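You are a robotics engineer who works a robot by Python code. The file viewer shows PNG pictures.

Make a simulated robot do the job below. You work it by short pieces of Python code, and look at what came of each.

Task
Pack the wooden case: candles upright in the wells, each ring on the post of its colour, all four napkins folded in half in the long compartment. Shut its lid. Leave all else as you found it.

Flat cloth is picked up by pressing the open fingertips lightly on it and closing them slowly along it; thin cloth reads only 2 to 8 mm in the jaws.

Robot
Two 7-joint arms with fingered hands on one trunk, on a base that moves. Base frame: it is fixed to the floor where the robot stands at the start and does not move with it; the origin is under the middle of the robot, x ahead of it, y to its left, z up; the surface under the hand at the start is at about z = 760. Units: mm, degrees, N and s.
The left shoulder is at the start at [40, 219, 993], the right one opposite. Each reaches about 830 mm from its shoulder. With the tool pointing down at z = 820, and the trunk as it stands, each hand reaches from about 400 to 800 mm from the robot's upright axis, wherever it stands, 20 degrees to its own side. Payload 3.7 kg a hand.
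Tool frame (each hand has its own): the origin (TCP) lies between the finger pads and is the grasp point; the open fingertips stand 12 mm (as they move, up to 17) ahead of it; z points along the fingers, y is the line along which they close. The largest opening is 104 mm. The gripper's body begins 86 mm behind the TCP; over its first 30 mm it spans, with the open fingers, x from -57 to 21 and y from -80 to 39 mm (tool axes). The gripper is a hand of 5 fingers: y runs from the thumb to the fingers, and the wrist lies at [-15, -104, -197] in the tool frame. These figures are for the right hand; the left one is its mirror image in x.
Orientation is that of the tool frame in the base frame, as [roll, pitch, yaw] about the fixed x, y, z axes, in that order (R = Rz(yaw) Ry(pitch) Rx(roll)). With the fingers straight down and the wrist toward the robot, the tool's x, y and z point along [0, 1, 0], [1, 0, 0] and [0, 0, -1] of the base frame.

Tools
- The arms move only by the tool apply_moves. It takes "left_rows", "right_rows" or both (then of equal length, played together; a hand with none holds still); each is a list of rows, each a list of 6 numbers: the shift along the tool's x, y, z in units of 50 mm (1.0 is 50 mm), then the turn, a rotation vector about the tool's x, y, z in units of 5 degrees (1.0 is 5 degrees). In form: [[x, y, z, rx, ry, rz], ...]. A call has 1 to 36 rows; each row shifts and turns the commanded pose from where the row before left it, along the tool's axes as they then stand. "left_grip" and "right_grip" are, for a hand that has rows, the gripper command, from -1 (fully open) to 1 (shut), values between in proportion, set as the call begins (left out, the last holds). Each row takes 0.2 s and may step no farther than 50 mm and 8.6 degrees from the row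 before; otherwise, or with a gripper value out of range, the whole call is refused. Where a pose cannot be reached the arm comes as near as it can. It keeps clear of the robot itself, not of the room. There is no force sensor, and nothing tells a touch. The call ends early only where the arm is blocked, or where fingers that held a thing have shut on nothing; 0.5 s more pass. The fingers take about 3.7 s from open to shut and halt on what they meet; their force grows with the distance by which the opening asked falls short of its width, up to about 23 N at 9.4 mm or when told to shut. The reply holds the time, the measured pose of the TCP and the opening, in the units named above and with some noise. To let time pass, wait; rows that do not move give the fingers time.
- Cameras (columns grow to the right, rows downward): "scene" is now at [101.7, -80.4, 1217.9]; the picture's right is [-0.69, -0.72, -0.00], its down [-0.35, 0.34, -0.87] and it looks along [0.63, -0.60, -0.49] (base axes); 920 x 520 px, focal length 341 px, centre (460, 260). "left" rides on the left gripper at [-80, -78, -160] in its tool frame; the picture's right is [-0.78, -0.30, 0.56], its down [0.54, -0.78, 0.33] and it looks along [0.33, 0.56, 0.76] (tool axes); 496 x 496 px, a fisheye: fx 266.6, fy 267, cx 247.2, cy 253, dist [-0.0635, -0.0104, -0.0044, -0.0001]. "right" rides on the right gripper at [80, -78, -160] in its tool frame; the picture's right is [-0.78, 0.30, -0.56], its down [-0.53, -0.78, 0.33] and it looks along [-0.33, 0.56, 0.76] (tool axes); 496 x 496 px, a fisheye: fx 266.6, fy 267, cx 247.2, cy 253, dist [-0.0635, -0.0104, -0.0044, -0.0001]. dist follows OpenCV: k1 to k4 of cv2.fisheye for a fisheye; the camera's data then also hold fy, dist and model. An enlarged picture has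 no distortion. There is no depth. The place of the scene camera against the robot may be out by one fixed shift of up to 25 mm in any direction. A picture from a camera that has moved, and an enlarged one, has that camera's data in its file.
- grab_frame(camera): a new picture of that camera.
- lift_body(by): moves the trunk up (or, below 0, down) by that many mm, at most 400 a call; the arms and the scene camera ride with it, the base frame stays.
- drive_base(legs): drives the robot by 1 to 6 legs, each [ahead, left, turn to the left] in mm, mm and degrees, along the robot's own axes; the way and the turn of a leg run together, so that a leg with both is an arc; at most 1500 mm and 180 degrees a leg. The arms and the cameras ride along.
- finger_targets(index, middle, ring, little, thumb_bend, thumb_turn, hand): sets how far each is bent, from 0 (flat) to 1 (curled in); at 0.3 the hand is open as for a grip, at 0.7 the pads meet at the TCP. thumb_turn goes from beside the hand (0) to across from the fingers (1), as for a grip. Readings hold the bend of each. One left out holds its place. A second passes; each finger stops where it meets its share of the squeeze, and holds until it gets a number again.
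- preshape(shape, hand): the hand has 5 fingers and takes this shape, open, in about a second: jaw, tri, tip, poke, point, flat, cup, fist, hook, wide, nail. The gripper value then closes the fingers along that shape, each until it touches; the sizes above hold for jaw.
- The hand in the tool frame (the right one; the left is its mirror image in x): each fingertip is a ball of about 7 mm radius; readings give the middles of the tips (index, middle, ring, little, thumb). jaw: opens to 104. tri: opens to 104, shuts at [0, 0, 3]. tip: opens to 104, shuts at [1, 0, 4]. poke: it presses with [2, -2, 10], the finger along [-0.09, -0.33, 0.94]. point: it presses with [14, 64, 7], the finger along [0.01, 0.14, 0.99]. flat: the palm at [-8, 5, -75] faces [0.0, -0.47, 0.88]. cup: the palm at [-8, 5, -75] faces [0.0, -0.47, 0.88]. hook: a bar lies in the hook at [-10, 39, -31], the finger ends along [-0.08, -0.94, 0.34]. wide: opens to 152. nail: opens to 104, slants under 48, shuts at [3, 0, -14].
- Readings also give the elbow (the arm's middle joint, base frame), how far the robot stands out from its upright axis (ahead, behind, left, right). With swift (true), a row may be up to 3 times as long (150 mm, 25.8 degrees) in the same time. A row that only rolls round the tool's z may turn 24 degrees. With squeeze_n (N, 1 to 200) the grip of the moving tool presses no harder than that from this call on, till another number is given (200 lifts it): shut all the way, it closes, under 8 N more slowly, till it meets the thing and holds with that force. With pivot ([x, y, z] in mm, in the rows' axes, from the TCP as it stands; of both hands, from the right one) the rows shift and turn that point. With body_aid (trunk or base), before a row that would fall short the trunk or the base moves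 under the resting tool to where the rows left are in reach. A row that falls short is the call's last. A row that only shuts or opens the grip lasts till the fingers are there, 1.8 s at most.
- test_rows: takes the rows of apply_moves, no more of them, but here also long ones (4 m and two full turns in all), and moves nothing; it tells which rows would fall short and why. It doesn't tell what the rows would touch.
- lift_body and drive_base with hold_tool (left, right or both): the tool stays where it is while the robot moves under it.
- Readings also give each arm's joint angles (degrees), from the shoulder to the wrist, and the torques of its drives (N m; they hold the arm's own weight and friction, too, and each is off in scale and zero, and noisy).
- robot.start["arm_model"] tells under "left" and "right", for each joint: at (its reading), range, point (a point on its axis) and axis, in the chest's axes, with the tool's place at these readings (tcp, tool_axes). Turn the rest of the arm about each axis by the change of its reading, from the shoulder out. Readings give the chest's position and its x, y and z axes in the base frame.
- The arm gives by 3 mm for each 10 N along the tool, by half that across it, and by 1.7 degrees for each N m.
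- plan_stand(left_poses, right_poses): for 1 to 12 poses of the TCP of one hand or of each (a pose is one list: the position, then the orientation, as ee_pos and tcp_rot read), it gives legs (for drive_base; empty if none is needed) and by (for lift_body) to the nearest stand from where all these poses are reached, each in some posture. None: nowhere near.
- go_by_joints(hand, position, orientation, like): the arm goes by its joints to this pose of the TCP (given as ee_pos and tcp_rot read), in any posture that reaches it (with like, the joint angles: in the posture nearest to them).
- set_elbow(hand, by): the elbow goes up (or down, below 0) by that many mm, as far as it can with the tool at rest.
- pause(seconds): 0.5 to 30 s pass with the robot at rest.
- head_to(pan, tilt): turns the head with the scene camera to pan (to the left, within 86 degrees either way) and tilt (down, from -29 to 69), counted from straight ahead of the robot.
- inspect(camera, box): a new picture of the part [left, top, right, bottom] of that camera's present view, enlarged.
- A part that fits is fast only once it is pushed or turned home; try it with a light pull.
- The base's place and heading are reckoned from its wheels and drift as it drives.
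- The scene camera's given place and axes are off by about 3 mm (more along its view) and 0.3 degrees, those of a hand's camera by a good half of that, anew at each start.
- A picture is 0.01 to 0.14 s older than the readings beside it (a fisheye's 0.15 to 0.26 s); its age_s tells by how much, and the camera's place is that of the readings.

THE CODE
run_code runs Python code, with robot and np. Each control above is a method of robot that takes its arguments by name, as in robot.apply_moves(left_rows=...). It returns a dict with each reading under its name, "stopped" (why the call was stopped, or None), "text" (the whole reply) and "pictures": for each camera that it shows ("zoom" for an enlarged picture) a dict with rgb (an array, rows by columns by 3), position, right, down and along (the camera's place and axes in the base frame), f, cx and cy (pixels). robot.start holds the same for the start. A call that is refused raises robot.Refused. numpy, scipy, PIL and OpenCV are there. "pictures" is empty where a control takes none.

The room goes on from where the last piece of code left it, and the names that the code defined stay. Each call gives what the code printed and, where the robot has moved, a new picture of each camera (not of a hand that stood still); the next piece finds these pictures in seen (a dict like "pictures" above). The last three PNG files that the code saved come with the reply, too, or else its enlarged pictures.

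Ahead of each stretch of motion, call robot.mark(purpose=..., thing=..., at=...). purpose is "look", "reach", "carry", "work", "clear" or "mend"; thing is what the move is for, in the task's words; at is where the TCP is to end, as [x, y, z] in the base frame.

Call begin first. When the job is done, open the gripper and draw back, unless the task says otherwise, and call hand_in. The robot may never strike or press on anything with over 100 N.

Request:
begin()

```text
The code runs in /workdir/runs/start0.
t: 0.0
left_ee_pos: [353.4, -60.3, 1150.7]
left_tcp_rot: [180.0, -0.1, 89.7]
left_width: 103.8
left_shape: jaw
left_bend: [0.3, 0.3, 0.3, 0.3, 0.3, 0.97]
left_fingertips: [[-6.3, 57.5, 3.8], [10.9, 59.0, 4.3], [28.0, 59.7, 0.1], [42.5, 55.9, -18.5], [0.4, -58.7, 1.9]]
left_joint angles: [148.9, 6.6, -89.1, 81.6, -68.8, 96.1, -103.8]
left_joint torques: [9.39, 3.31, 3.18, -4.7, -0.82, -0.24, 0.02]
left_elbow: [204.0, 235.9, 1265.1]
right_ee_pos: [381.8, -464.9, 1169.4]
right_tcp_rot: [179.7, 0.0, 90.2]
right_width: 103.8
right_shape: jaw
right_bend: [0.3, 0.3, 0.3, 0.3, 0.3, 0.97]
right_fingertips: [[6.8, 57.4, 3.0], [-11.5, 59.3, 4.2], [-27.6, 58.6, 0.2], [-43.3, 57.1, -19.3], [-0.7, -58.8, 2.6]]
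right_joint angles: [157.5, 64.9, -104.7, 73.7, 98.5, -105.8, 8.1]
right_joint torques: [6.55, -12.76, 5.74, -0.65, -0.05, 0.88, 0.03]
right_elbow: [102.8, -497.9, 1132.1]
trunk travel left (down, up): [-230.0, 242.0]
robot x, y, heading: [5.2, -0.5, 0.1]
stands out: [460.0, 430.0, 290.0, 560.0]
chest position: [0.5, -2.1, 992.7]
chest axes: [[1.0, 0.0, -0.0002], [0.0, 1.0, 0.0022], [0.0002, -0.0022, 1.0]]
head pan, tilt: [-43.6, 29.2]
at 0 s; pictures: scene, right, left
```

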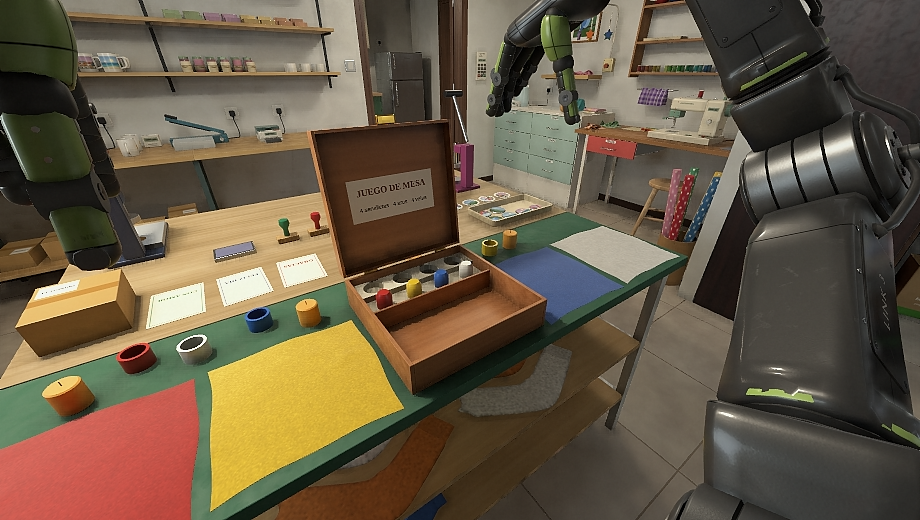

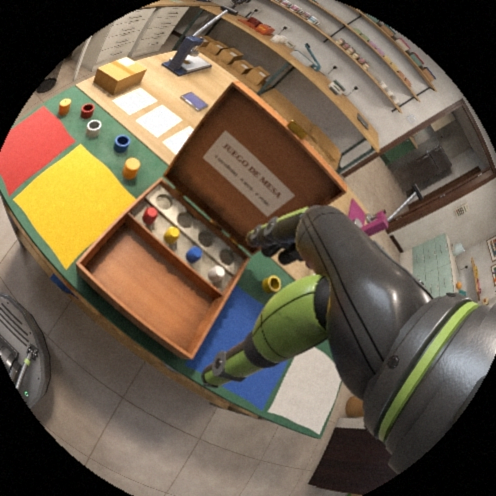

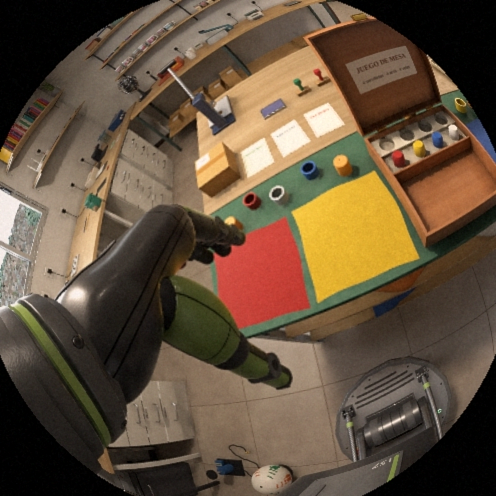

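```python
import json
s=robot.start
for k,v in s.items():
    if k not in('pictures','text','arm_model'): print(k,v)
print(s['arm_model'])
for c,p in s['pictures'].items():
    print(c,{k:v for k,v in p.items() if k!='rgb'})
r=robot.inspect(camera='scene',box=[300,200,580,400])
print({k:v for k,v in r['pictures']['zoom'].items() if k!='rgb'}, r['pictures']['zoom']['rgb'].shape)
r=robot.inspect(camera='scene',box=[20,280,340,460])
r=robot.inspect(camera='scene',box=[440,190,700,340])
```

```text
stopped None
t 0.0
left_ee_pos [353.4, -60.3, 1150.7]
left_tcp_rot [180.0, -0.1, 89.7]
left_width 103.8
left_shape jaw
left_bend [0.3, 0.3, 0.3, 0.3, 0.3, 0.97]
left_fingertips [[-6.3, 57.5, 3.8], [10.9, 59.0, 4.3], [28.0, 59.7, 0.1], [42.5, 55.9, -18.5], [0.4, -58.7, 1.9]]
left_joint angles [148.9, 6.6, -89.1, 81.6, -68.8, 96.1, -103.8]
left_joint torques [9.39, 3.31, 3.18, -4.7, -0.82, -0.24, 0.02]
left_elbow [204.0, 235.9, 1265.1]
right_ee_pos [381.8, -464.9, 1169.4]
right_tcp_rot [179.7, 0.0, 90.2]
right_width 103.8
right_shape jaw
right_bend [0.3, 0.3, 0.3, 0.3, 0.3, 0.97]
right_fingertips [[6.8, 57.4, 3.0], [-11.5, 59.3, 4.2], [-27.6, 58.6, 0.2], [-43.3, 57.1, -19.3], [-0.7, -58.8, 2.6]]
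right_joint angles [157.5, 64.9, -104.7, 73.7, 98.5, -105.8, 8.1]
right_joint torques [6.55, -12.76, 5.74, -0.65, -0.05, 0.88, 0.03]
right_elbow [102.8, -497.9, 1132.1]
trunk travel left (down, up) [-230.0, 242.0]
robot x, y, heading [5.2, -0.5, 0.1]
stands out [460.0, 430.0, 290.0, 560.0]
chest position [0.5, -2.1, 992.7]
chest axes [[1.0, 0.0, -0.0002], [0.0, 1.0, 0.0022], [0.0002, -0.0022, 1.0]]
head pan, tilt [-43.6, 29.2]
{'left': {'at': [148.93, 6.58, -89.1, 81.63, -68.84, 96.11, -103.84], 'range': [[-66.0, 170.0], [-23.0, 147.0], [-147.0, 147.0], [2.0, 144.0], [-164.0, 164.0], [-115.0, 115.0], [-172.0, 172.0]], 'point': [[39.8, 152.8, 0.3], [39.8, 221.4, 0.1], [88.6, 232.4, 81.1], [203.3, 238.5, 272.1], [224.5, 153.2, 310.3], [248.4, -39.1, 356.3], [281.5, -39.4, 312.4]], 'axis': [[0.0, -1.0, 0.0022], [-0.8566, 0.0012, 0.516], [-0.5126, -0.1165, -0.8507], [0.8574, -0.0167, -0.5143], [-0.1198, 0.9655, -0.2311], [0.7762, 0.2362, 0.5845], [-0.6027, 0.0059, 0.7979]], 'slides': [False, False, False, False, False, False, False], 'tcp': [353.0, -55.3, 159.2], 'tool_axes': [[0.006, 1.0, -0.0029], [1.0, -0.006, 0.0011], [0.0011, -0.0029, -1.0]]}, 'right': {'at': [157.53, 64.9, -104.66, 73.74, 98.51, -105.82, 8.15], 'range': [[-66.0, 170.0], [-23.0, 147.0], [-147.0, 147.0], [2.0, 144.0], [-164.0, 164.0], [-115.0, 115.0], [-172.0, 172.0]], 'point': [[39.8, -148.4, 0.9], [39.8, -216.9, 1.1], [55.2, -303.0, 38.6], [102.6, -495.7, 140.3], [157.9, -502.0, 218.3], [275.6, -473.7, 376.3], [309.0, -473.8, 332.6]], 'axis': [[0.0, -1.0, 0.0022], [0.9242, -0.0009, -0.382], [0.162, -0.9047, 0.394], [-0.8065, 0.1087, 0.5812], [0.5912, 0.1421, 0.7939], [0.1158, -0.9891, 0.0909], [0.6067, -0.002, -0.7949]], 'slides': [False, False, False, False, False, False, False], 'tcp': [381.2, -459.3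, 179.7], 'tool_axes': [[-0.0031, 1.0, -0.0049], [1.0, 0.0032, 0.0061], [0.0061, -0.0049, -1.0]]}}
scene {'position': array([ 101.7,  -80.4, 1217.9]), 'right': array([-0.6897, -0.7241, -0.0015]), 'down': array([-0.3535,  0.3385, -0.872 ]), 'along': array([ 0.632 , -0.6009, -0.4894]), 'f': 340.8, 'cx': 460.0, 'cy': 260.0, 'age_s': 0.135}
right {'position': array([ 302.4, -384.4, 1328.9]), 'right': array([ 0.2961, -0.7752,  0.558 ]), 'down': array([-0.7717, -0.5384, -0.3384]), 'along': array([ 0.5628, -0.3305, -0.7577]), 'f': 266.6, 'cx': 247.2, 'cy': 253.0, 'fy': 267.0, 'dist': array([-0.0635, -0.0104, -0.0044, -0.0001]), 'model': 'fisheye', 'age_s': 0.258}
left {'position': array([ 274.3, -141.1, 1310.8]), 'right': array([-0.2981, -0.7732, -0.5596]), 'down': array([-0.7741,  0.5388, -0.3322]), 'along': array([ 0.5584,  0.3342, -0.7593]), 'f': 266.6, 'cx': 247.2, 'cy': 253.0, 'fy': 267.0, 'dist': array([-0.0635, -0.0104, -0.0044, -0.0001]), 'model': 'fisheye', 'age_s': 0.184}
{'position': array([ 101.7,  -80.4, 1217.9]), 'right': array([-0.6897, -0.7241, -0.0015]), 'down': array([-0.3535,  0.3385, -0.872 ]), 'along': array([ 0.632 , -0.6009, -0.4894]), 'f': 886.2, 'cx': 512.0, 'cy': 156.0, 'age_s': 0.135} (520, 920, 3)
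at 0 s; pictures: 002_zoom.png, 003_zoom.png, 004_zoom.png
```

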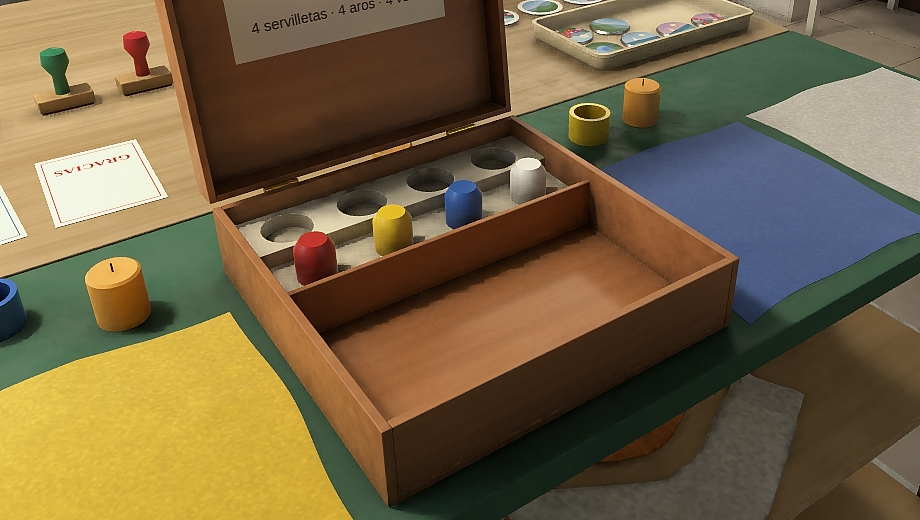

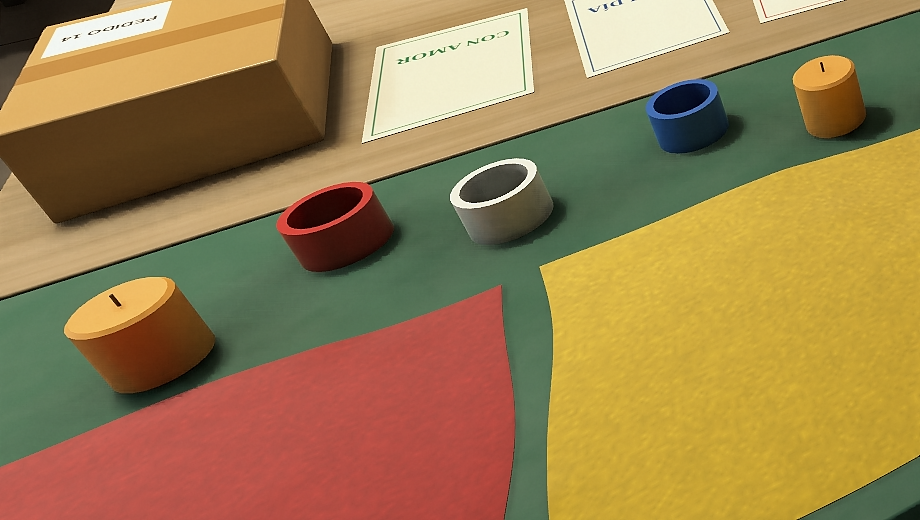

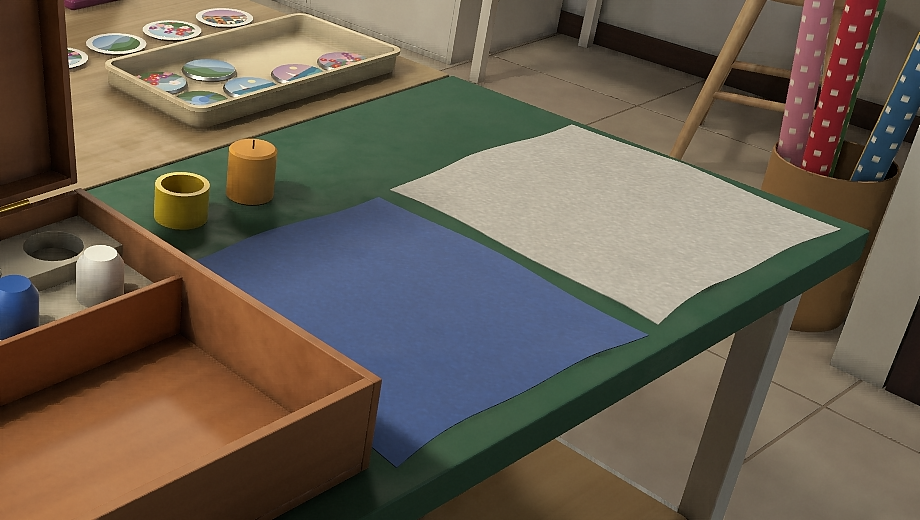

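```python
import cv2
from PIL import Image, ImageDraw
from scipy.spatial.transform import Rotation as Rot
np.set_printoptions(precision=1,suppress=True,linewidth=160)
def ray(p,u,v):
    if p.get('model')=='fisheye':
        xd=(u-p['cx'])/p['f']; yd=(v-p['cy'])/p['fy']
        td=np.hypot(xd,yd); th=td; k=p['dist']
        for i in range(30):
            f=th*(1+k[0]*th**2+k[1]*th**4+k[2]*th**6+k[3]*th**8)-td
            df=1+3*k[0]*th**2+5*k[1]*th**4+7*k[2]*th**6+9*k[3]*th**8
            th-=f/df
        d=np.array([np.sin(th)*xd/max(td,1e-9),np.sin(th)*yd/max(td,1e-9),np.cos(th)])
    else:
        d=np.array([(u-p['cx'])/p['f'],(v-p['cy'])/p['f'],1.0])
    w=d[0]*np.array(p['right'])+d[1]*np.array(p['down'])+d[2]*np.array(p['along'])
    return np.array(p['position'],float),w/np.linalg.norm(w)
def hit(p,u,v,z):
    o,d=ray(p,u,v); return o+d*(z-o[2])/d[2]
def proj(p,X):
    X=np.atleast_2d(np.array(X,float))-np.array(p['position'])
    c=np.stack([X@np.array(p['right']),X@np.array(p['down']),X@np.array(p['along'])],1)
    if p.get('model')=='fisheye':
        r=np.hypot(c[:,0],c[:,1]); th=np.arctan2(r,c[:,2]); k=p['dist']
        td=th*(1+k[0]*th**2+k[1]*th**4+k[2]*th**6+k[3]*th**8)
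        o=np.stack([p['cx']+p['f']*td*c[:,0]/np.maximum(r,1e-9),p['cy']+p['fy']*td*c[:,1]/np.maximum(r,1e-9)],1)
    else:
        o=np.stack([p['cx']+p['f']*c[:,0]/c[:,2],p['cy']+p['f']*c[:,1]/c[:,2]],1)
    return o
def tri(*obs):
    A=np.zeros((3,3));b=np.zeros(3);rs=[]
    for p,u,v in obs:
        o,d=ray(p,u,v);M=np.eye(3)-np.outer(d,d);A+=M;b+=M@o;rs.append((o,M))
    X=np.linalg.solve(A,b)
    return X,[round(float(np.linalg.norm(M@(X-o))),1) for o,M in rs]
def zoom(cam,box):
    return robot.inspect(camera=cam,box=box)['pictures']['zoom']
def save(a,n): Image.fromarray(np.asarray(a).astype(np.uint8)).save(n)
S0=robot.start['pictures']
zr1=zoom('right',[60,150,320,410])
zl1=zoom('left',[180,100,420,340])
zr2=zoom('right',[200,230,400,450])
print(zr1['rgb'].shape,{k:v for k,v in zr1.items() if k!='rgb'})
```

```text
(496, 496, 3) {'position': array([ 302.4, -384.4, 1328.9]), 'right': array([ 0.3, -0.8,  0.6]), 'down': array([-0.8, -0.5, -0.3]), 'along': array([ 0.6, -0.3, -0.8]), 'f': 325.0, 'cx': 384.5, 'cy': 176.3, 'age_s': 0.258}
at 0 s; pictures: 005_zoom.png, 006_zoom.png, 007_zoom.png
```

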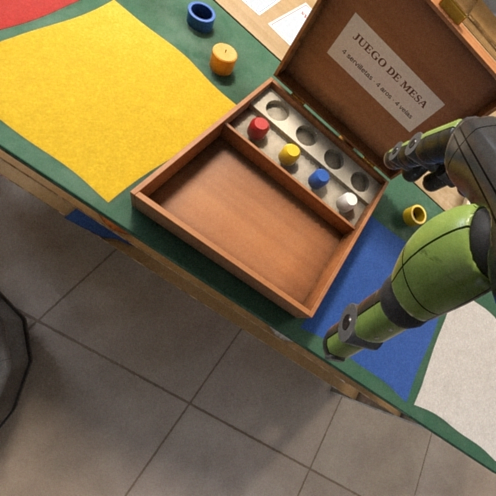

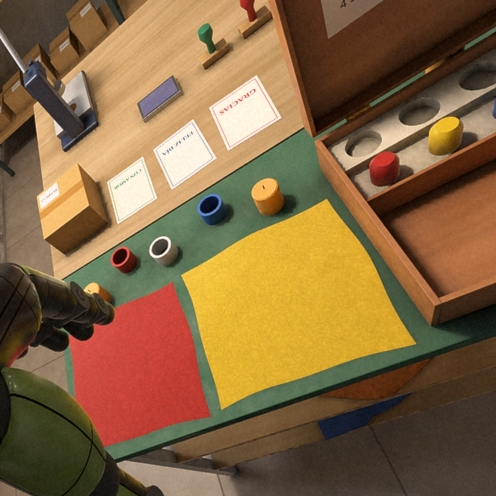

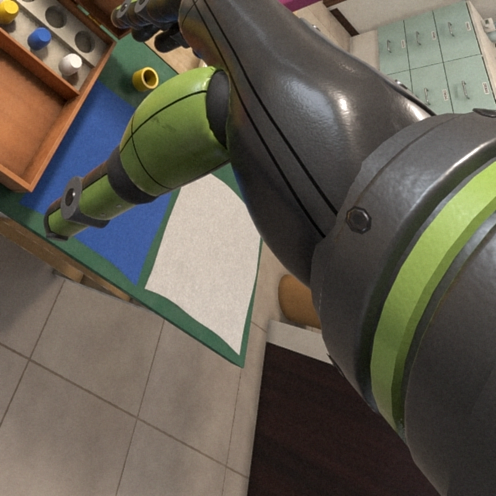

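```python
np.set_printoptions(precision=3,suppress=True,linewidth=160)
z1=zoom('scene',[300,110,480,290])
z2=zoom('scene',[345,240,500,330])
z3=zoom('scene',[430,160,600,260])
```

```text
at 0 s; pictures: 008_zoom.png, 009_zoom.png, 010_zoom.png
```

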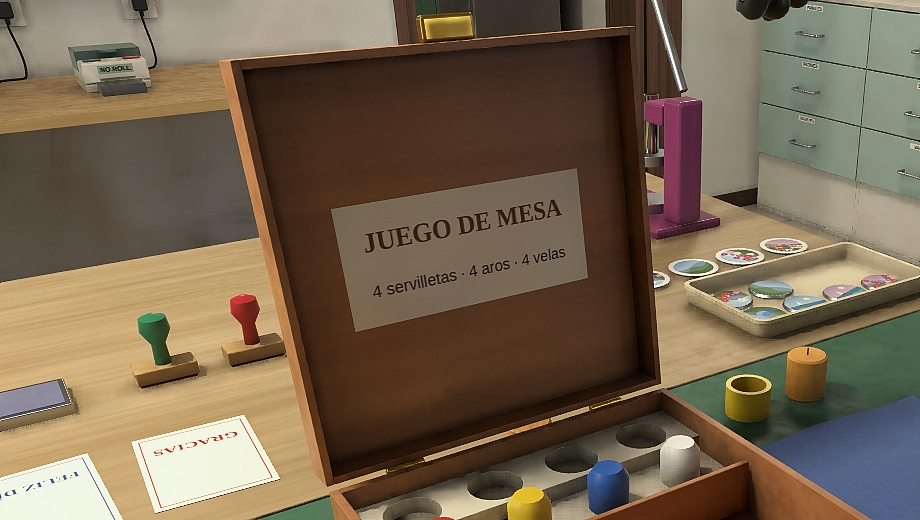

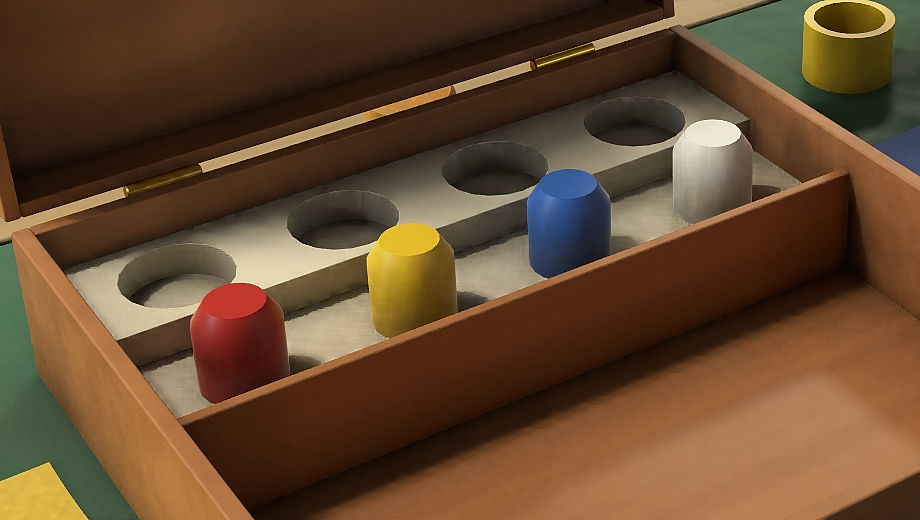

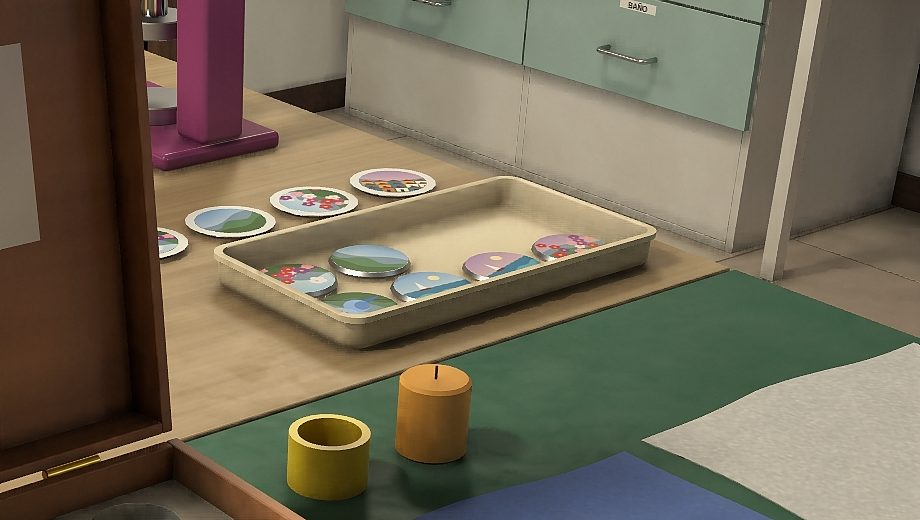

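```python
z4=zoom('right',[0,40,200,240])
z5=zoom('right',[180,60,380,300])
z6=zoom('left',[340,0,496,200])
```

```text
at 0 s; pictures: 011_zoom.png, 012_zoom.png, 013_zoom.png
```

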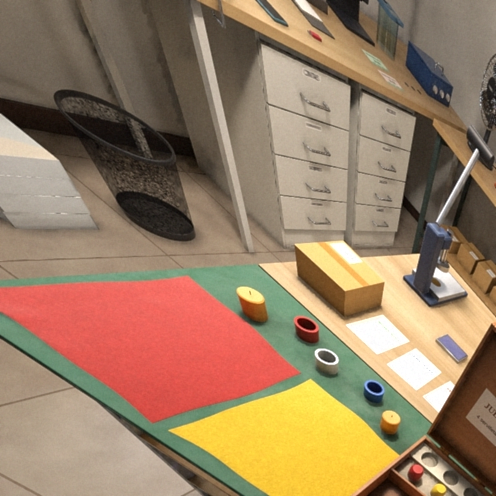

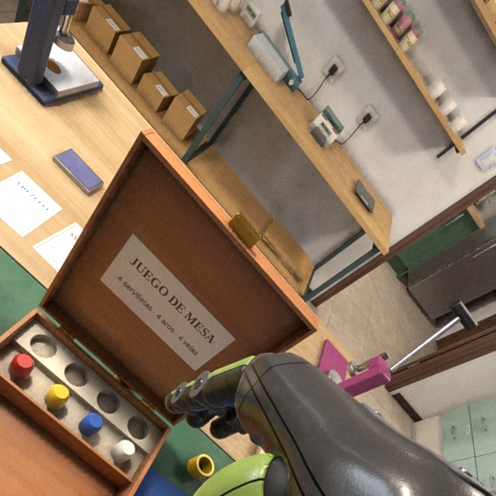

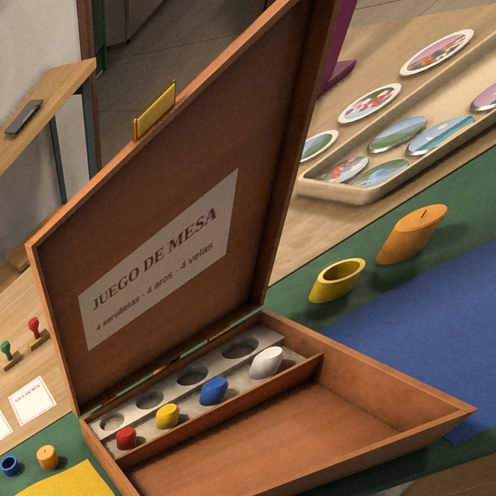

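```python
zrA=zoom('right',[70,170,260,365])
zrB=zoom('right',[125,175,215,265])
zrC=zoom('right',[175,215,290,330])
for z in (zrA,zrB,zrC): print(z['f'],z['cx'],z['cy'])
```

```text
502.4 465.7 204.3
1236.0 646.1 423.3
1085.2 313.8 161.1
at 0 s; pictures: 014_zoom.png, 015_zoom.png, 016_zoom.png
```

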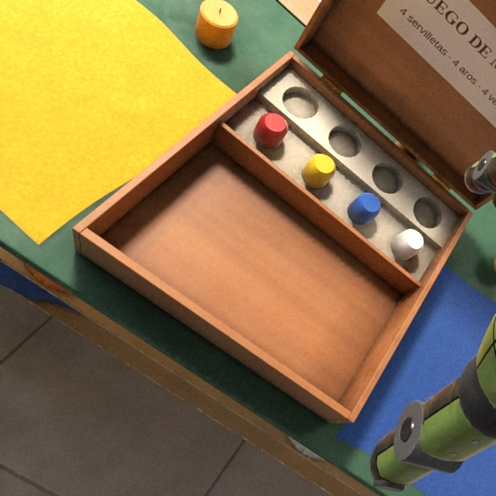

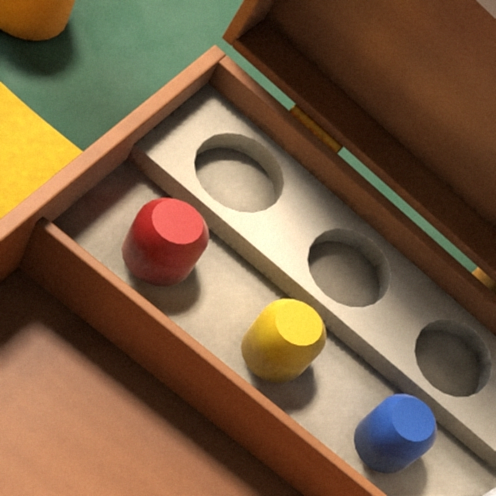

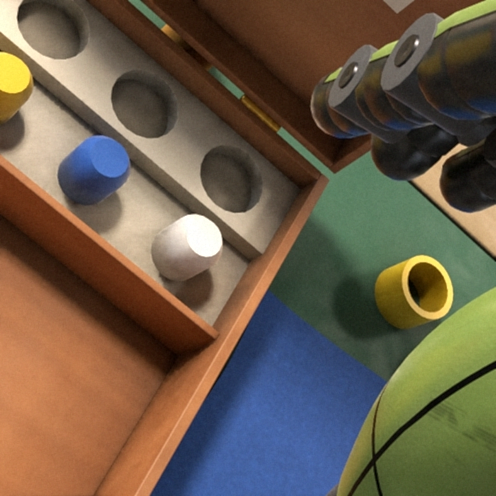

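```python
zlA=zoom('left',[350,95,480,225])
zlB=zoom('left',[230,130,370,260])
zsA=zoom('scene',[330,230,560,400])
for z in (zlA,zlB,zsA): print(z['f'],z['cx'],z['cy'])
```

```text
244.0 -27.5 523.1
782.6 55.1 456.9
1042.5 505.9 91.8
at 0 s; pictures: 017_zoom.png, 018_zoom.png, 019_zoom.png
```

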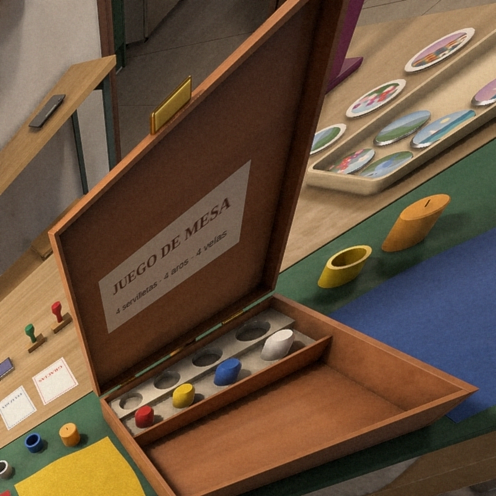

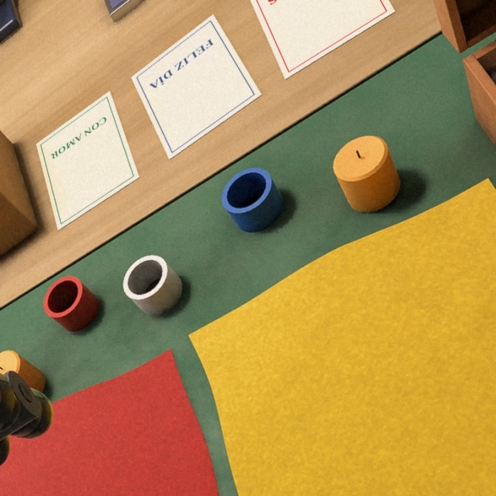

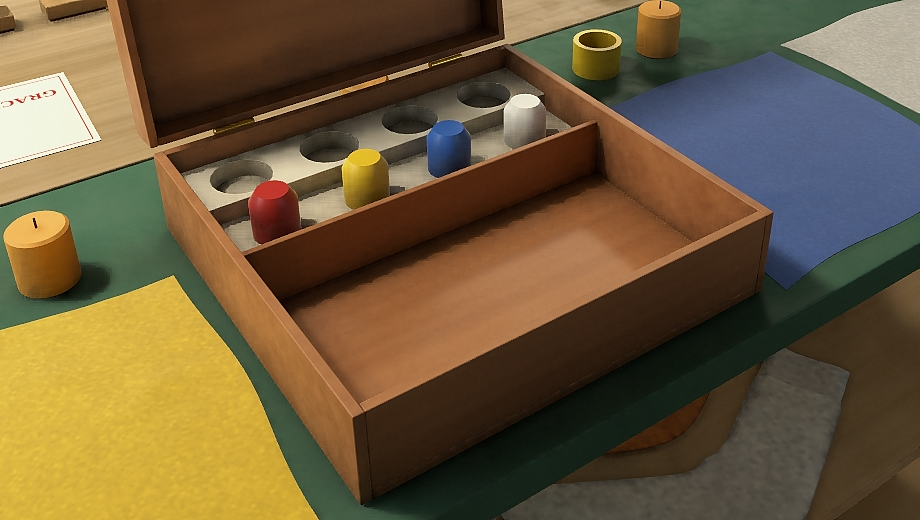

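```python
np.set_printoptions(precision=1,suppress=True,linewidth=160)
obs={
'FR':[(zsA,773,212),(zrA,353,423),(zlA,479,389)],
'BL':[(zsA,154,153),(zrA,291,52),(zlA,100,398)],
'BR':[(zsA,508,45),(zrA,472,213),(zlA,275,295)],
'FL':[(zsA,353,417),(zrA,73,230),(zl1,436,296)],
'red':[(zsA,272,188),(zrB,180,221),(zlA,145,409)],
'yel':[(zsA,366,157),(zrB,297,322),(zlA,186,387)],
'blu':[(zsA,449,127),(zrB,411,418),(zlA,231,362)],
'whi':[(zsA,524,100),(zrC,202,236),(zlA,284,334)],
'c2':[(zsA,36,227),(zrA,220,13),(zlB,360,158)],
'yr':[(zsA,597,40),(zrC,428,287),(zlA,352,255)],
}
for k,o in obs.items():
    print(k,'RL',*tri(*o[1:]),' all',*tri(*o),' SR',*tri(*o[:2]))
from scipy.optimize import least_squares
def shifted(p,d):
    q=dict(p); q['position']=np.array(p['position'])+d; return q
def res(d):
    out=[]
    for k,o in obs.items():
        oo=[(shifted(o[0][0],d),o[0][1],o[0][2])]+o[1:]
        X,_=tri(*oo)
        for p,u,v in oo:
            O,D=ray(p,u,v); e=(X-O)-D*((X-O)@D); out+=list(e)
    return np.array(out)
sol=least_squares(res,np.zeros(3)); print(sol.x,np.std(sol.fun))
for k,o in obs.items():
    oo=[(shifted(o[0][0],sol.x),o[0][1],o[0][2])]+o[1:]
    print(k,*tri(*oo))
```

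```text
FR RL [ 377.5 -573.4  831.2] [2.4, 2.4]  all [ 377.7 -576.1  826.7] [1.1, 3.1, 2.1]  SR [ 379.2 -576.8  824.9] [2.0, 2.0]
BL RL [ 700.9 -325.7  840.8] [0.2, 0.2]  all [ 709.2 -325.5  830.5] [3.1, 1.1, 4.0]  SR [ 712.4 -324.   827.1] [0.0, 0.0]
BR RL [ 658.3 -611.6  835.9] [3.7, 3.7]  all [ 662.8 -616.   828.9] [1.5, 4.5, 3.5]  SR [ 668.1 -618.1  825.5] [2.5, 2.5]
FL RL [ 421.5 -285.   846.1] [2.7, 2.7]  all [ 425.4 -284.3  827.5] [4.5, 3.3, 7.3]  SR [ 423.7 -281.3  824.6] [0.2, 0.2]
red RL [ 607.4 -358.1  844.1] [1.5, 1.5]  all [ 613.9 -358.9  833.2] [2.8, 2.4, 4.0]  SR [ 617.3 -357.7  829.6] [1.1, 1.1]
yel RL [ 593.9 -421.1  848.2] [2.0, 2.0]  all [ 601.1 -424.2  834.8] [3.2, 3.6, 4.2]  SR [ 604.8 -423.5  830.6] [2.3, 2.3]
blu RL [ 584.7 -485.3  847.6] [1.9, 1.9]  all [ 591.2 -489.9  835.1] [2.9, 3.4, 3.8]  SR [ 594.6 -489.9  831.1] [2.2, 2.2]
whi RL [ 573.7 -549.3  848. ] [3.0, 3.0]  all [ 580.2 -555.   835.7] [2.7, 3.9, 4.4]  SR [ 585.2 -556.3  830.8] [1.9, 1.9]
c2 RL [ 703.7 -241.2  818.2] [1.5, 1.5]  all [ 710.3 -239.5  810.1] [2.7, 1.6, 3.6]  SR [ 714.1 -237.8  807.2] [0.1, 0.1]
yr RL [ 647.2 -712.1  817.9] [3.6, 3.6]  all [ 659.4 -726.3  799. ] [3.6, 4.9, 5.7]  SR [ 667.8 -731.2  791. ] [2.3, 2.3]
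[ 9.2 -9.8  1.6] 1.3130706162322532
FR [ 376.4 -569.1  839.4] [1.5, 2.4, 3.6]
BL [ 700.2 -325.5  841.9] [0.5, 0.3, 0.5]
BR [ 655.6 -609.6  839.7] [1.0, 3.7, 4.0]
FL [ 422.6 -284.9  840.6] [1.3, 2.5, 3.6]
red [ 607.1 -358.   844.7] [0.1, 1.4, 1.5]
yel [ 594.8 -421.8  846. ] [0.9, 2.5, 1.6]
blu [ 585.3 -486.   846.2] [0.7, 2.3, 1.6]
whi [ 574.6 -549.7  846.8] [0.6, 2.9, 3.1]
c2 [ 700.6 -241.6  822.7] [1.1, 1.3, 2.3]
yr [ 652.1 -717.2  810.7] [1.7, 3.7, 4.2]
at 0 s; pictures: none, as the robot has not moved
```

```python
DS=sol.x.copy()
def sc(p): return shifted(p,DS)
print('lid TL',*tri((sc(z1),230,60),(z5,143,133),(zlA,52,236)))
print('lid TR',*tri((sc(z1),634,28),(z5,313,330)))
print('lid BL',*tri((sc(z1),327,485),(z5,41,307),(zlA,99,394)))
print('latch',*tri((sc(z1),445,15),(z5,249,223),(zlA,171,93)))
print('yel nap BR',*tri((sc(zsA),173,275),(zlB,490,178)))
zs2=robot.inspect(camera='scene',box=[20,280,340,460])['pictures']['zoom']
zs3=robot.inspect(camera='scene',box=[440,190,700,340])['pictures']['zoom']
print('yel nap BL',*tri((sc(zs2),540,267),(zlB,189,335),(z4,312,380)))
print('red nap BR',*tri((sc(zs2),501,285),(zlB,172,349),(z4,301,372)))
print('yel nap FR',*tri((sc(S0['scene']),403,408),(zl1,416,344),(zrA,39,243)))
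print('yel nap FL',*tri((sc(S0['scene']),211,511),(zl1,222,409),(z4,169,431)))
print('red nap FR',*tri((zl1,209,416),(z4,150,423)))
print('c1',*tri((sc(zs2),119,307),(z4,250,295)))
print('rr',*tri((sc(zs2),324,207),(z4,306,323),(zlB,64,296)))
print('wr',*tri((sc(zs2),494,183),(z4,326,356),(zlB,146,275)))
print('br',*tri((sc(zs2),682,98),(z4,374,387),(zlB,247,187)))
print('c3',*tri((sc(zs3),253,149),(zlA,437,203)))
for z in (770,790,810,822):
    print(z,hit(sc(z2),410,102,z),hit(zrC,170,33,z),hit(z6,180,353,z))
print('hidden',*tri((sc(z2),410,102),(zrC,170,33),(z6,180,353)))
for n,(u,v) in dict(bBR=(380,197),bFR=(648,336),bFL=(398,466),wBL=(390,190),wBR=(571,125),wFR=(840,230),wFL=(658,324),tFR=(868,233),matBR=(450,76)).items():
    print(n,hit(sc(zs3),u,v,775))
```

```text
lid TL [ 742.9 -331.9 1124.3] [2.3, 0.8, 2.8]
lid TR [ 687.9 -609.2 1126.1] [1.4, 1.4]
lid BL [ 710.1 -329.1  841.5] [1.0, 1.2, 1.1]
latch [ 723.8 -473.2 1143.1] [1.5, 2.1, 0.8]
yel nap BR [ 641.3 -298.6  788.5] [0.2, 0.2]
yel nap BL [693.4 -63.7 777. ] [1.6, 1.8, 1.3]
red nap BR [688.3 -45.2 782.4] [0.2, 2.0, 1.8]
yel nap FR [ 411.  -258.1  778.7] [1.5, 3.2, 1.8]
yel nap FL [450.9 -20.7 778.7] [1.2, 1.6, 1.4]
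red nap FR [450.7   3.5 773.6] [1.4, 1.4]
c1 [747.2  90.2 824.2] [0.8, 0.8]
rr [786.7  13.6 812.5] [0.7, 1.4, 1.7]
wr [744.3 -60.7 812. ] [0.6, 0.7, 0.9]
br [ 754.3 -166.6  812.1] [0.6, 0.8, 0.8]
c3 [ 615.4 -759.6  840.5] [4.3, 4.3]
770 [ 788.1 -560.2  770. ] [ 736.3 -500.3  770. ] [ 743.3 -560.1  770. ]
790 [ 758.  -539.3  790. ] [ 720.8 -496.2  790. ] [ 726.  -544.6  790. ]
810 [ 727.8 -518.4  810. ] [ 705.3 -492.   810. ] [ 708.6 -529.1  810. ]
822 [ 709.8 -505.8  822. ] [ 695.9 -489.5  822. ] [ 698.2 -519.8  822. ]
hidden [ 670.6 -485.2  852.2] [7.7, 2.5, 9.3]
bBR [ 568.9 -868.6  775. ]
bFR [ 327.1 -824.2  775. ]
bFL [ 368.2 -587.7  775. ]
wBL [ 570.4 -885.5  775. ]
wBR [  529.8 -1122.5   775. ]
wFR [  287.9 -1080.    775. ]
wFL [ 328.7 -843.8  775. ]
tFR [  271.2 -1090.4   775. ]
matBR [  674.6 -1151.9   775. ]
at 0 s; pictures: 020_zoom.png, 021_zoom.png
```

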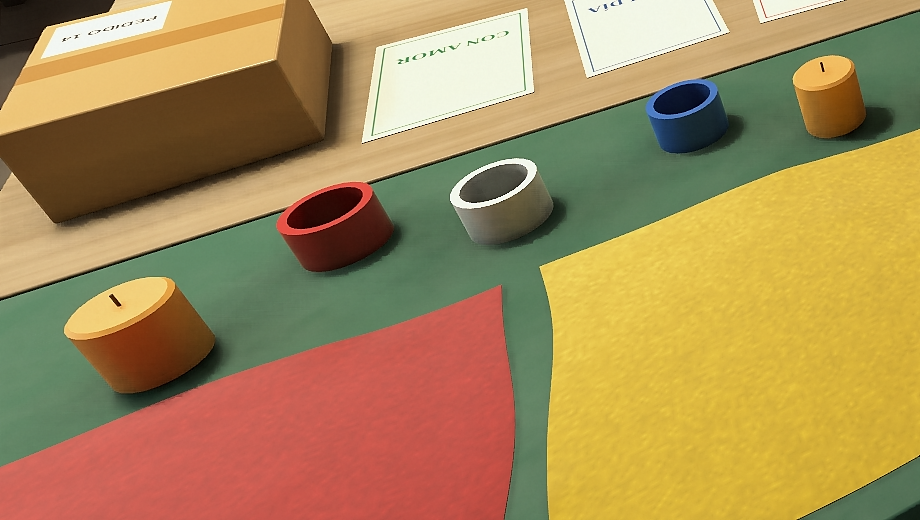

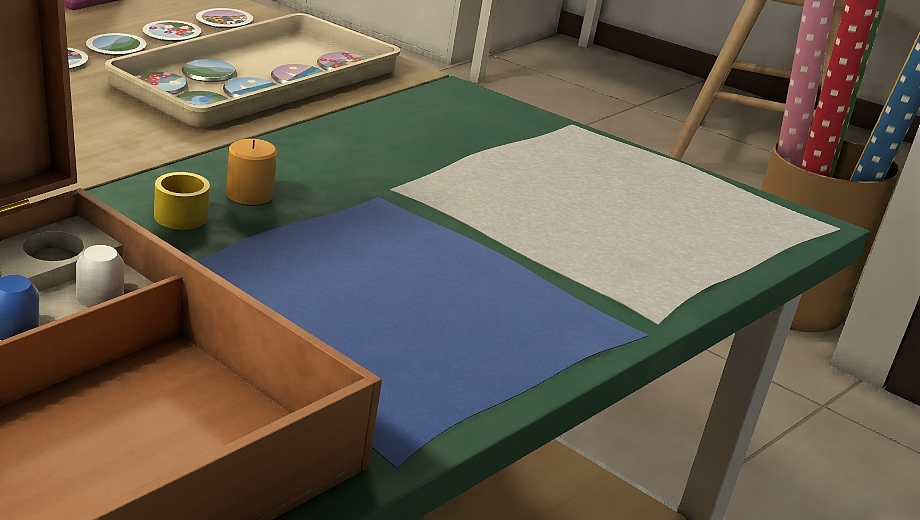

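```python
zb=zoom('left',[300,270,480,460])
zb2=zoom('right',[0,230,160,430])
for z in (0,100,200,300):
    print(z,hit(S0['left'],395,358,z),hit(S0['left'],338,420,z),hit(S0['left'],445,375,z),hit(S0['right'],48,370,z),hit(S0['right'],30,320,z))
print(robot.plan_stand(left_poses=[[747,90,815,180,0,90],[640,-350,860,180,0,70],[575,-550,860,180,0,50]],right_poses=[[645,-790,815,180,0,70],[630,-560,860,180,0,80]]))
```

```text
0 [245.9 -77.7   0. ] [ 74.4 301.2   0. ] [   8.6 -279.6    0. ] [  59.9 -223.4    0. ] [224.6 -31.5   0. ]
100 [248.  -82.5 100. ] [ 89.6 267.4 100. ] [  28.9 -269.   100. ] [  78.2 -235.6  100. ] [230.4 -58.  100. ]
200 [250.2 -87.4 200. ] [104.9 233.7 200. ] [  49.1 -258.4  200. ] [  96.4 -247.7  200. ] [236.3 -84.6 200. ]
300 [252.4 -92.2 300. ] [120.1 199.9 300. ] [  69.4 -247.9  300. ] [ 114.7 -259.8  300. ] [ 242.1 -111.2  300. ]
{'stopped': None, 'text': 'legs: [[75.0, -375.0, 0.0], [0.0, 0.0, -15.0]]\nby: 0.0', 'legs': [[75.0, -375.0, 0.0], [0.0, 0.0, -15.0]], 'by': 0.0, 'pictures': {}}
at 0 s; pictures: scene, 022_zoom.png, 023_zoom.png
```

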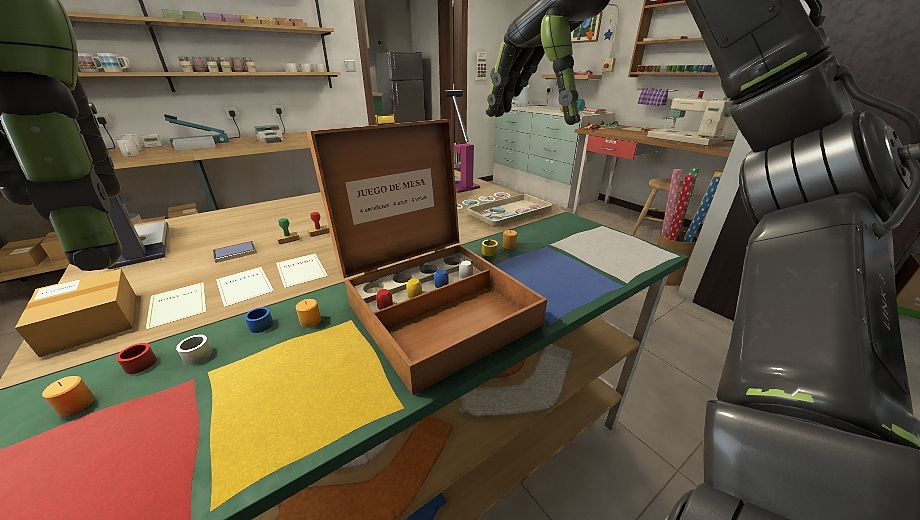

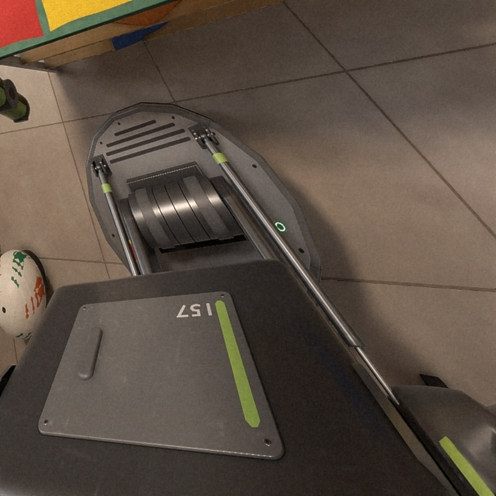

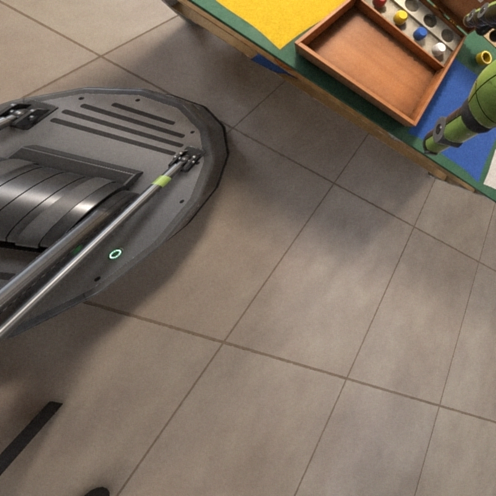

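```python
AM=robot.start['arm_model']
def Rz(a): return Rot.from_euler('z',a,degrees=True).as_matrix()
def Rx(a): return Rot.from_euler('x',a,degrees=True).as_matrix()
def Ry(a): return Rot.from_euler('y',a,degrees=True).as_matrix()
def eul(R): return Rot.from_matrix(R).as_euler('xyz',degrees=True)
def mat(e): return Rot.from_euler('xyz',e,degrees=True).as_matrix()
def rotv(v):
    th=np.linalg.norm(v)
    if th<1e-12: return np.eye(3)
    k=v/th;K=np.array([[0,-k[2],k[1]],[k[2],0,-k[0]],[-k[1],k[0],0]])
    return np.eye(3)+np.sin(th)*K+(1-np.cos(th))*K@K
_AM={h:dict(at=np.array(m['at']),pt=np.array(m['point']),ax=np.array(m['axis'])/np.linalg.norm(m['axis'],axis=1)[:,None],tcp=np.array(m['tcp']),R=Rot.from_matrix(np.array(m['tool_axes']).T).as_matrix(),rng=np.array(m['range'])) for h,m in AM.items()}
def fk(h,q):
    m=_AM[h];R=np.eye(3);t=np.zeros(3);pts=[]
    for i in range(7):
        pts.append(R@m['pt'][i]+t)
        Ri=rotv(m['ax'][i]*np.radians(q[i]-m['at'][i]));ti=m['pt'][i]-Ri@m['pt'][i]
        t=R@ti+t;R=R@Ri
    return R@m['tcp']+t,R@m['R'],np.array(pts)
def ik(h,p,R,q0,w=0.02):
    m=_AM[h];q0=np.clip(np.array(q0,float),m['rng'][:,0]+3.1,m['rng'][:,1]-3.1)
    def f(q):
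        P,Q,_=fk(h,q);return np.r_[P-p,Rot.from_matrix(Q@R.T).as_rotvec()*200,w*(q-q0)]
    s=least_squares(f,q0,bounds=(m['rng'][:,0]+3,m['rng'][:,1]-3),max_nfev=60)
    return s.x,np.linalg.norm(s.fun[:6])
R0=np.array([[0,1,0],[1,0,0],[0,0,-1]],float)  # fingers down, wrist to the robot
def ori(yaw,pitch=0,lean=0):
    # yaw: heading of tool y; pitch>0: fingers point forward (wrist lower, back); lean>0: the hand's top leans to the right
    return Rz(yaw)@Ry(-pitch)@Rx(lean)@R0
for h in('left','right'):
    P,Q,pts=fk(h,_AM[h]['at']);print(h,np.linalg.norm(pts[3]-pts[1]),np.linalg.norm(pts[5]-pts[3]),Q.T@(pts[5]-P),Q.T@(pts[6]-P),Q.T@_AM[h]['ax'][6])
# case frame
CY=-9.3;CC=np.array([539,-447,0.])
def c2b(u,v,z): return CC+Rz(CY)@np.array([u,v,z],float)
def b2c(p): return Rz(-CY)@(np.array(p,float)-CC)
def chk(h,stand,pc,R,q0=None,zc=993):
    # stand (u,v,heading) and pose in the case frame
    Rr=Rz(stand[2]);p=Rr.T@(np.array(pc,float)-np.array([stand[0],stand[1],zc]))
    if q0 is None: q0=[40,40,-40,80,0,0,0]
    q,e=ik(h,p,Rr.T@R,q0)
    pts=fk(h,q)[2]@Rr.T+np.array([stand[0],stand[1],zc])
    return q,round(e,1),pts[3],pts[5]
st=(-470,100,0)
for h,pc,R in [('left',(118,564,812),ori(0,15)),('left',(107,98,850),ori(-20,15)),('left',(53,-98,850),ori(-30,15)),('right',(160,-321,812),ori(0,15)),('right',(107,-98,850),ori(0,15))]:
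    print(h,pc,*chk(h,st,pc,R,_AM[h]['at']))
```

```text
left 317.8185960575624 293.57351719799254 [  15.  -104.5 -197.3] [  15.   -71.4 -153.3] [-0.  -0.6 -0.8]
right 317.8835006728093 293.443350580653 [ -15.  -104.4 -197.2] [ -15.   -71.3 -153.3] [0.  0.6 0.8]
left (118, 564, 812) [ 110.5   72.3 -119.9   86.2 -101.9   30.2 -156.5] 0.0 [-321.   618.4 1022.7] [-34.  579.  975.5]
left (107, 98, 850) [ 108.    22.8 -109.5   98.2 -126.9   50.8 -104.1] 0.0 [-143.1  427.2 1079.1] [ -30.7  164.1 1013.5]
left (53, -98, 850) [ 109.6   -6.5 -109.4   81.5 -120.7   49.1 -100.5] 0.0 [-133.1  267.  1092. ] [ -71.1   -9.  1013.5]
right (160, -321, 812) [ 104.7   63.5 -115.2   80.9   74.6  -30.5   30.4] 0.0 [-275.3 -392.6 1026.6] [   8.1 -336.1  975.4]
right (107, -98, 850) [ 104.4   50.2 -104.7  109.4   47.9  -60.7   74. ] 0.0 [-217.8 -348.2 1043.7] [ -44.9 -113.1 1013.5]
at 0 s; pictures: none, as the robot has not moved
```

```python
zg=zoom('scene',[390,245,440,275])
zgr=zoom('right',[170,195,250,275])
a=zg['rgb'];print(zg['f'],zg['cx'],zg['cy'],a.shape)
p=proj(sc(zg),hit(sc(z2),410,102,822))[0];print(p)
x,y=int(p[0]),int(p[1])
save(cv2.resize(a[y-60:y+60,x-110:x+110],None,fx=4,fy=4,interpolation=cv2.INTER_CUBIC),'g1.png')
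a=zgr['rgb'];p=proj(zgr,hit(zrC,170,33,822))[0];x2,y2=int(p[0]),int(p[1]);print(p)
save(cv2.resize(a[max(y2-90,0):y2+110,max(x2-100,0):x2+130],None,fx=4,fy=4,interpolation=cv2.INTER_CUBIC),'g2.png')
```

```text
5453.3 1180.0 260.0 (520, 920, 3)
[441.2 222. ]
[271.5 175.6]
at 0 s; pictures: g1.png, g2.png
```

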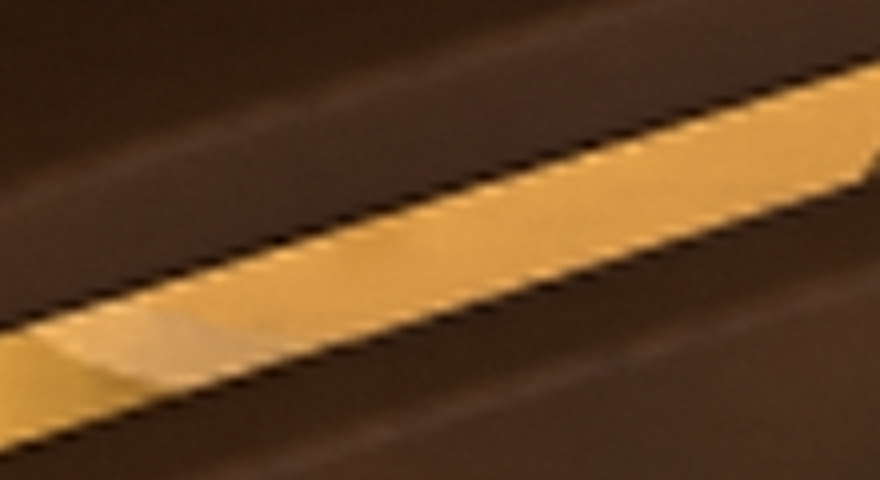

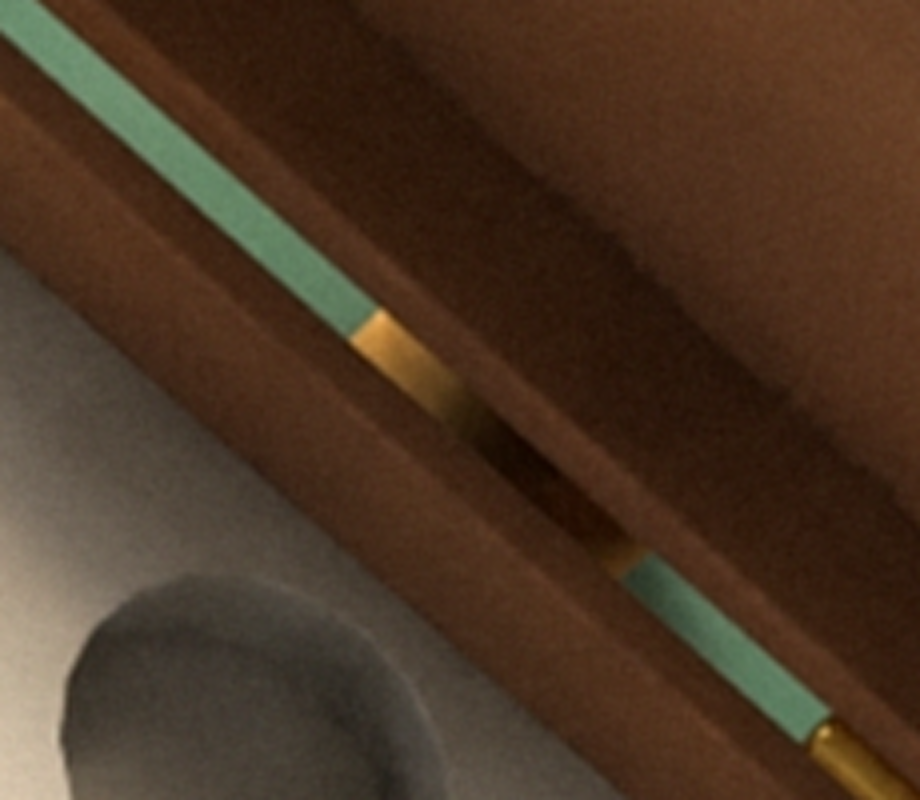

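```python
def ortho(p,z,u0,u1,v0,v1,s=4,grid=20,frame=None):
    # top view in the case frame: up = +u, left = +v
    us=np.arange(u1,u0,-1/s);vs=np.arange(v1,v0,-1/s)
    U,V=np.meshgrid(us,vs,indexing='ij')
    P=np.stack([U.ravel(),V.ravel(),np.full(U.size,z)],1)@Rz(CY).T+CC
    q=proj(p,P).astype(np.float32)
    im=cv2.remap(np.ascontiguousarray(p['rgb']),q[:,0].reshape(U.shape),q[:,1].reshape(U.shape),cv2.INTER_CUBIC)
    if grid:
        I=Image.fromarray(im);d=ImageDraw.Draw(I,'RGBA')
        for u in np.arange(np.ceil(u0/grid)*grid,u1,grid):
            d.line([(0,(u1-u)*s),(I.width,(u1-u)*s)],fill=(0,255,255,70));d.text((2,(u1-u)*s),'%d'%u,fill=(255,255,255,255))
        for v in np.arange(np.ceil(v0/grid)*grid,v1,grid):
            d.line([((v1-v)*s,0),((v1-v)*s,I.height)],fill=(0,255,255,70));d.text(((v1-v)*s+2,2),'%d'%v,fill=(255,255,255,255))
        im=np.array(I)
    return im
print('w1',b2c(tri((sc(z2),177,276),(zrB,239,172))[0]))
print('w2',b2c(tri((sc(z2),343,219),(zrB,348,268))[0]))
print('w3',b2c(tri((sc(z2),495,168),(zrB,452,358))[0]))
print('w4',b2c(tri((sc(z2),634,121),(zrC,231,179))[0]))
print('p1',b2c(tri((sc(z2),234,301),(zrB,180,221))[0]))
print('p4',b2c(tri((sc(z2),713,134),(zrC,202,236))[0]))
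print('holder corner',b2c(tri((sc(z2),116,341),(zrB,133,146))[0]),b2c(tri((sc(z2),751,120),(zrC,262,254))[0]))
print('divider',b2c(tri((sc(z2),182,420),(zrB,47,220))[0]),b2c(tri((sc(z2),847,172),(zrC,217,335))[0]))
print('floor corner',b2c(tri((sc(zsA),597,175),(zrA,403,294))[0]))
save(np.vstack([ortho(sc(z2),z,10,160,-160,160,3) for z in (824,846)]),'o1.png')
save(ortho(sc(zsA),840,-160,160,-160,160,3),'o2.png')
save(ortho(zrA,840,-160,160,-160,160,3),'o3.png')
```

```text
w1 [107.7 100.7 824.1]
w2 [107.5  35.  824.7]
w3 [108.5 -30.7 824.4]
w4 [110.6 -97.1 823.3]
p1 [ 55.2  99.  842.4]
p4 [ 55.9 -97.1 843.2]
holder corner [ 74.6 136.1 830.5] [  85.8 -137.5  822.6]
divider [ 19.2 134.5 832. ] [  24.6 -138.4  827.6]
floor corner [  23.9 -140.4  780.6]
at 0 s; pictures: o1.png, o2.png, o3.png
```

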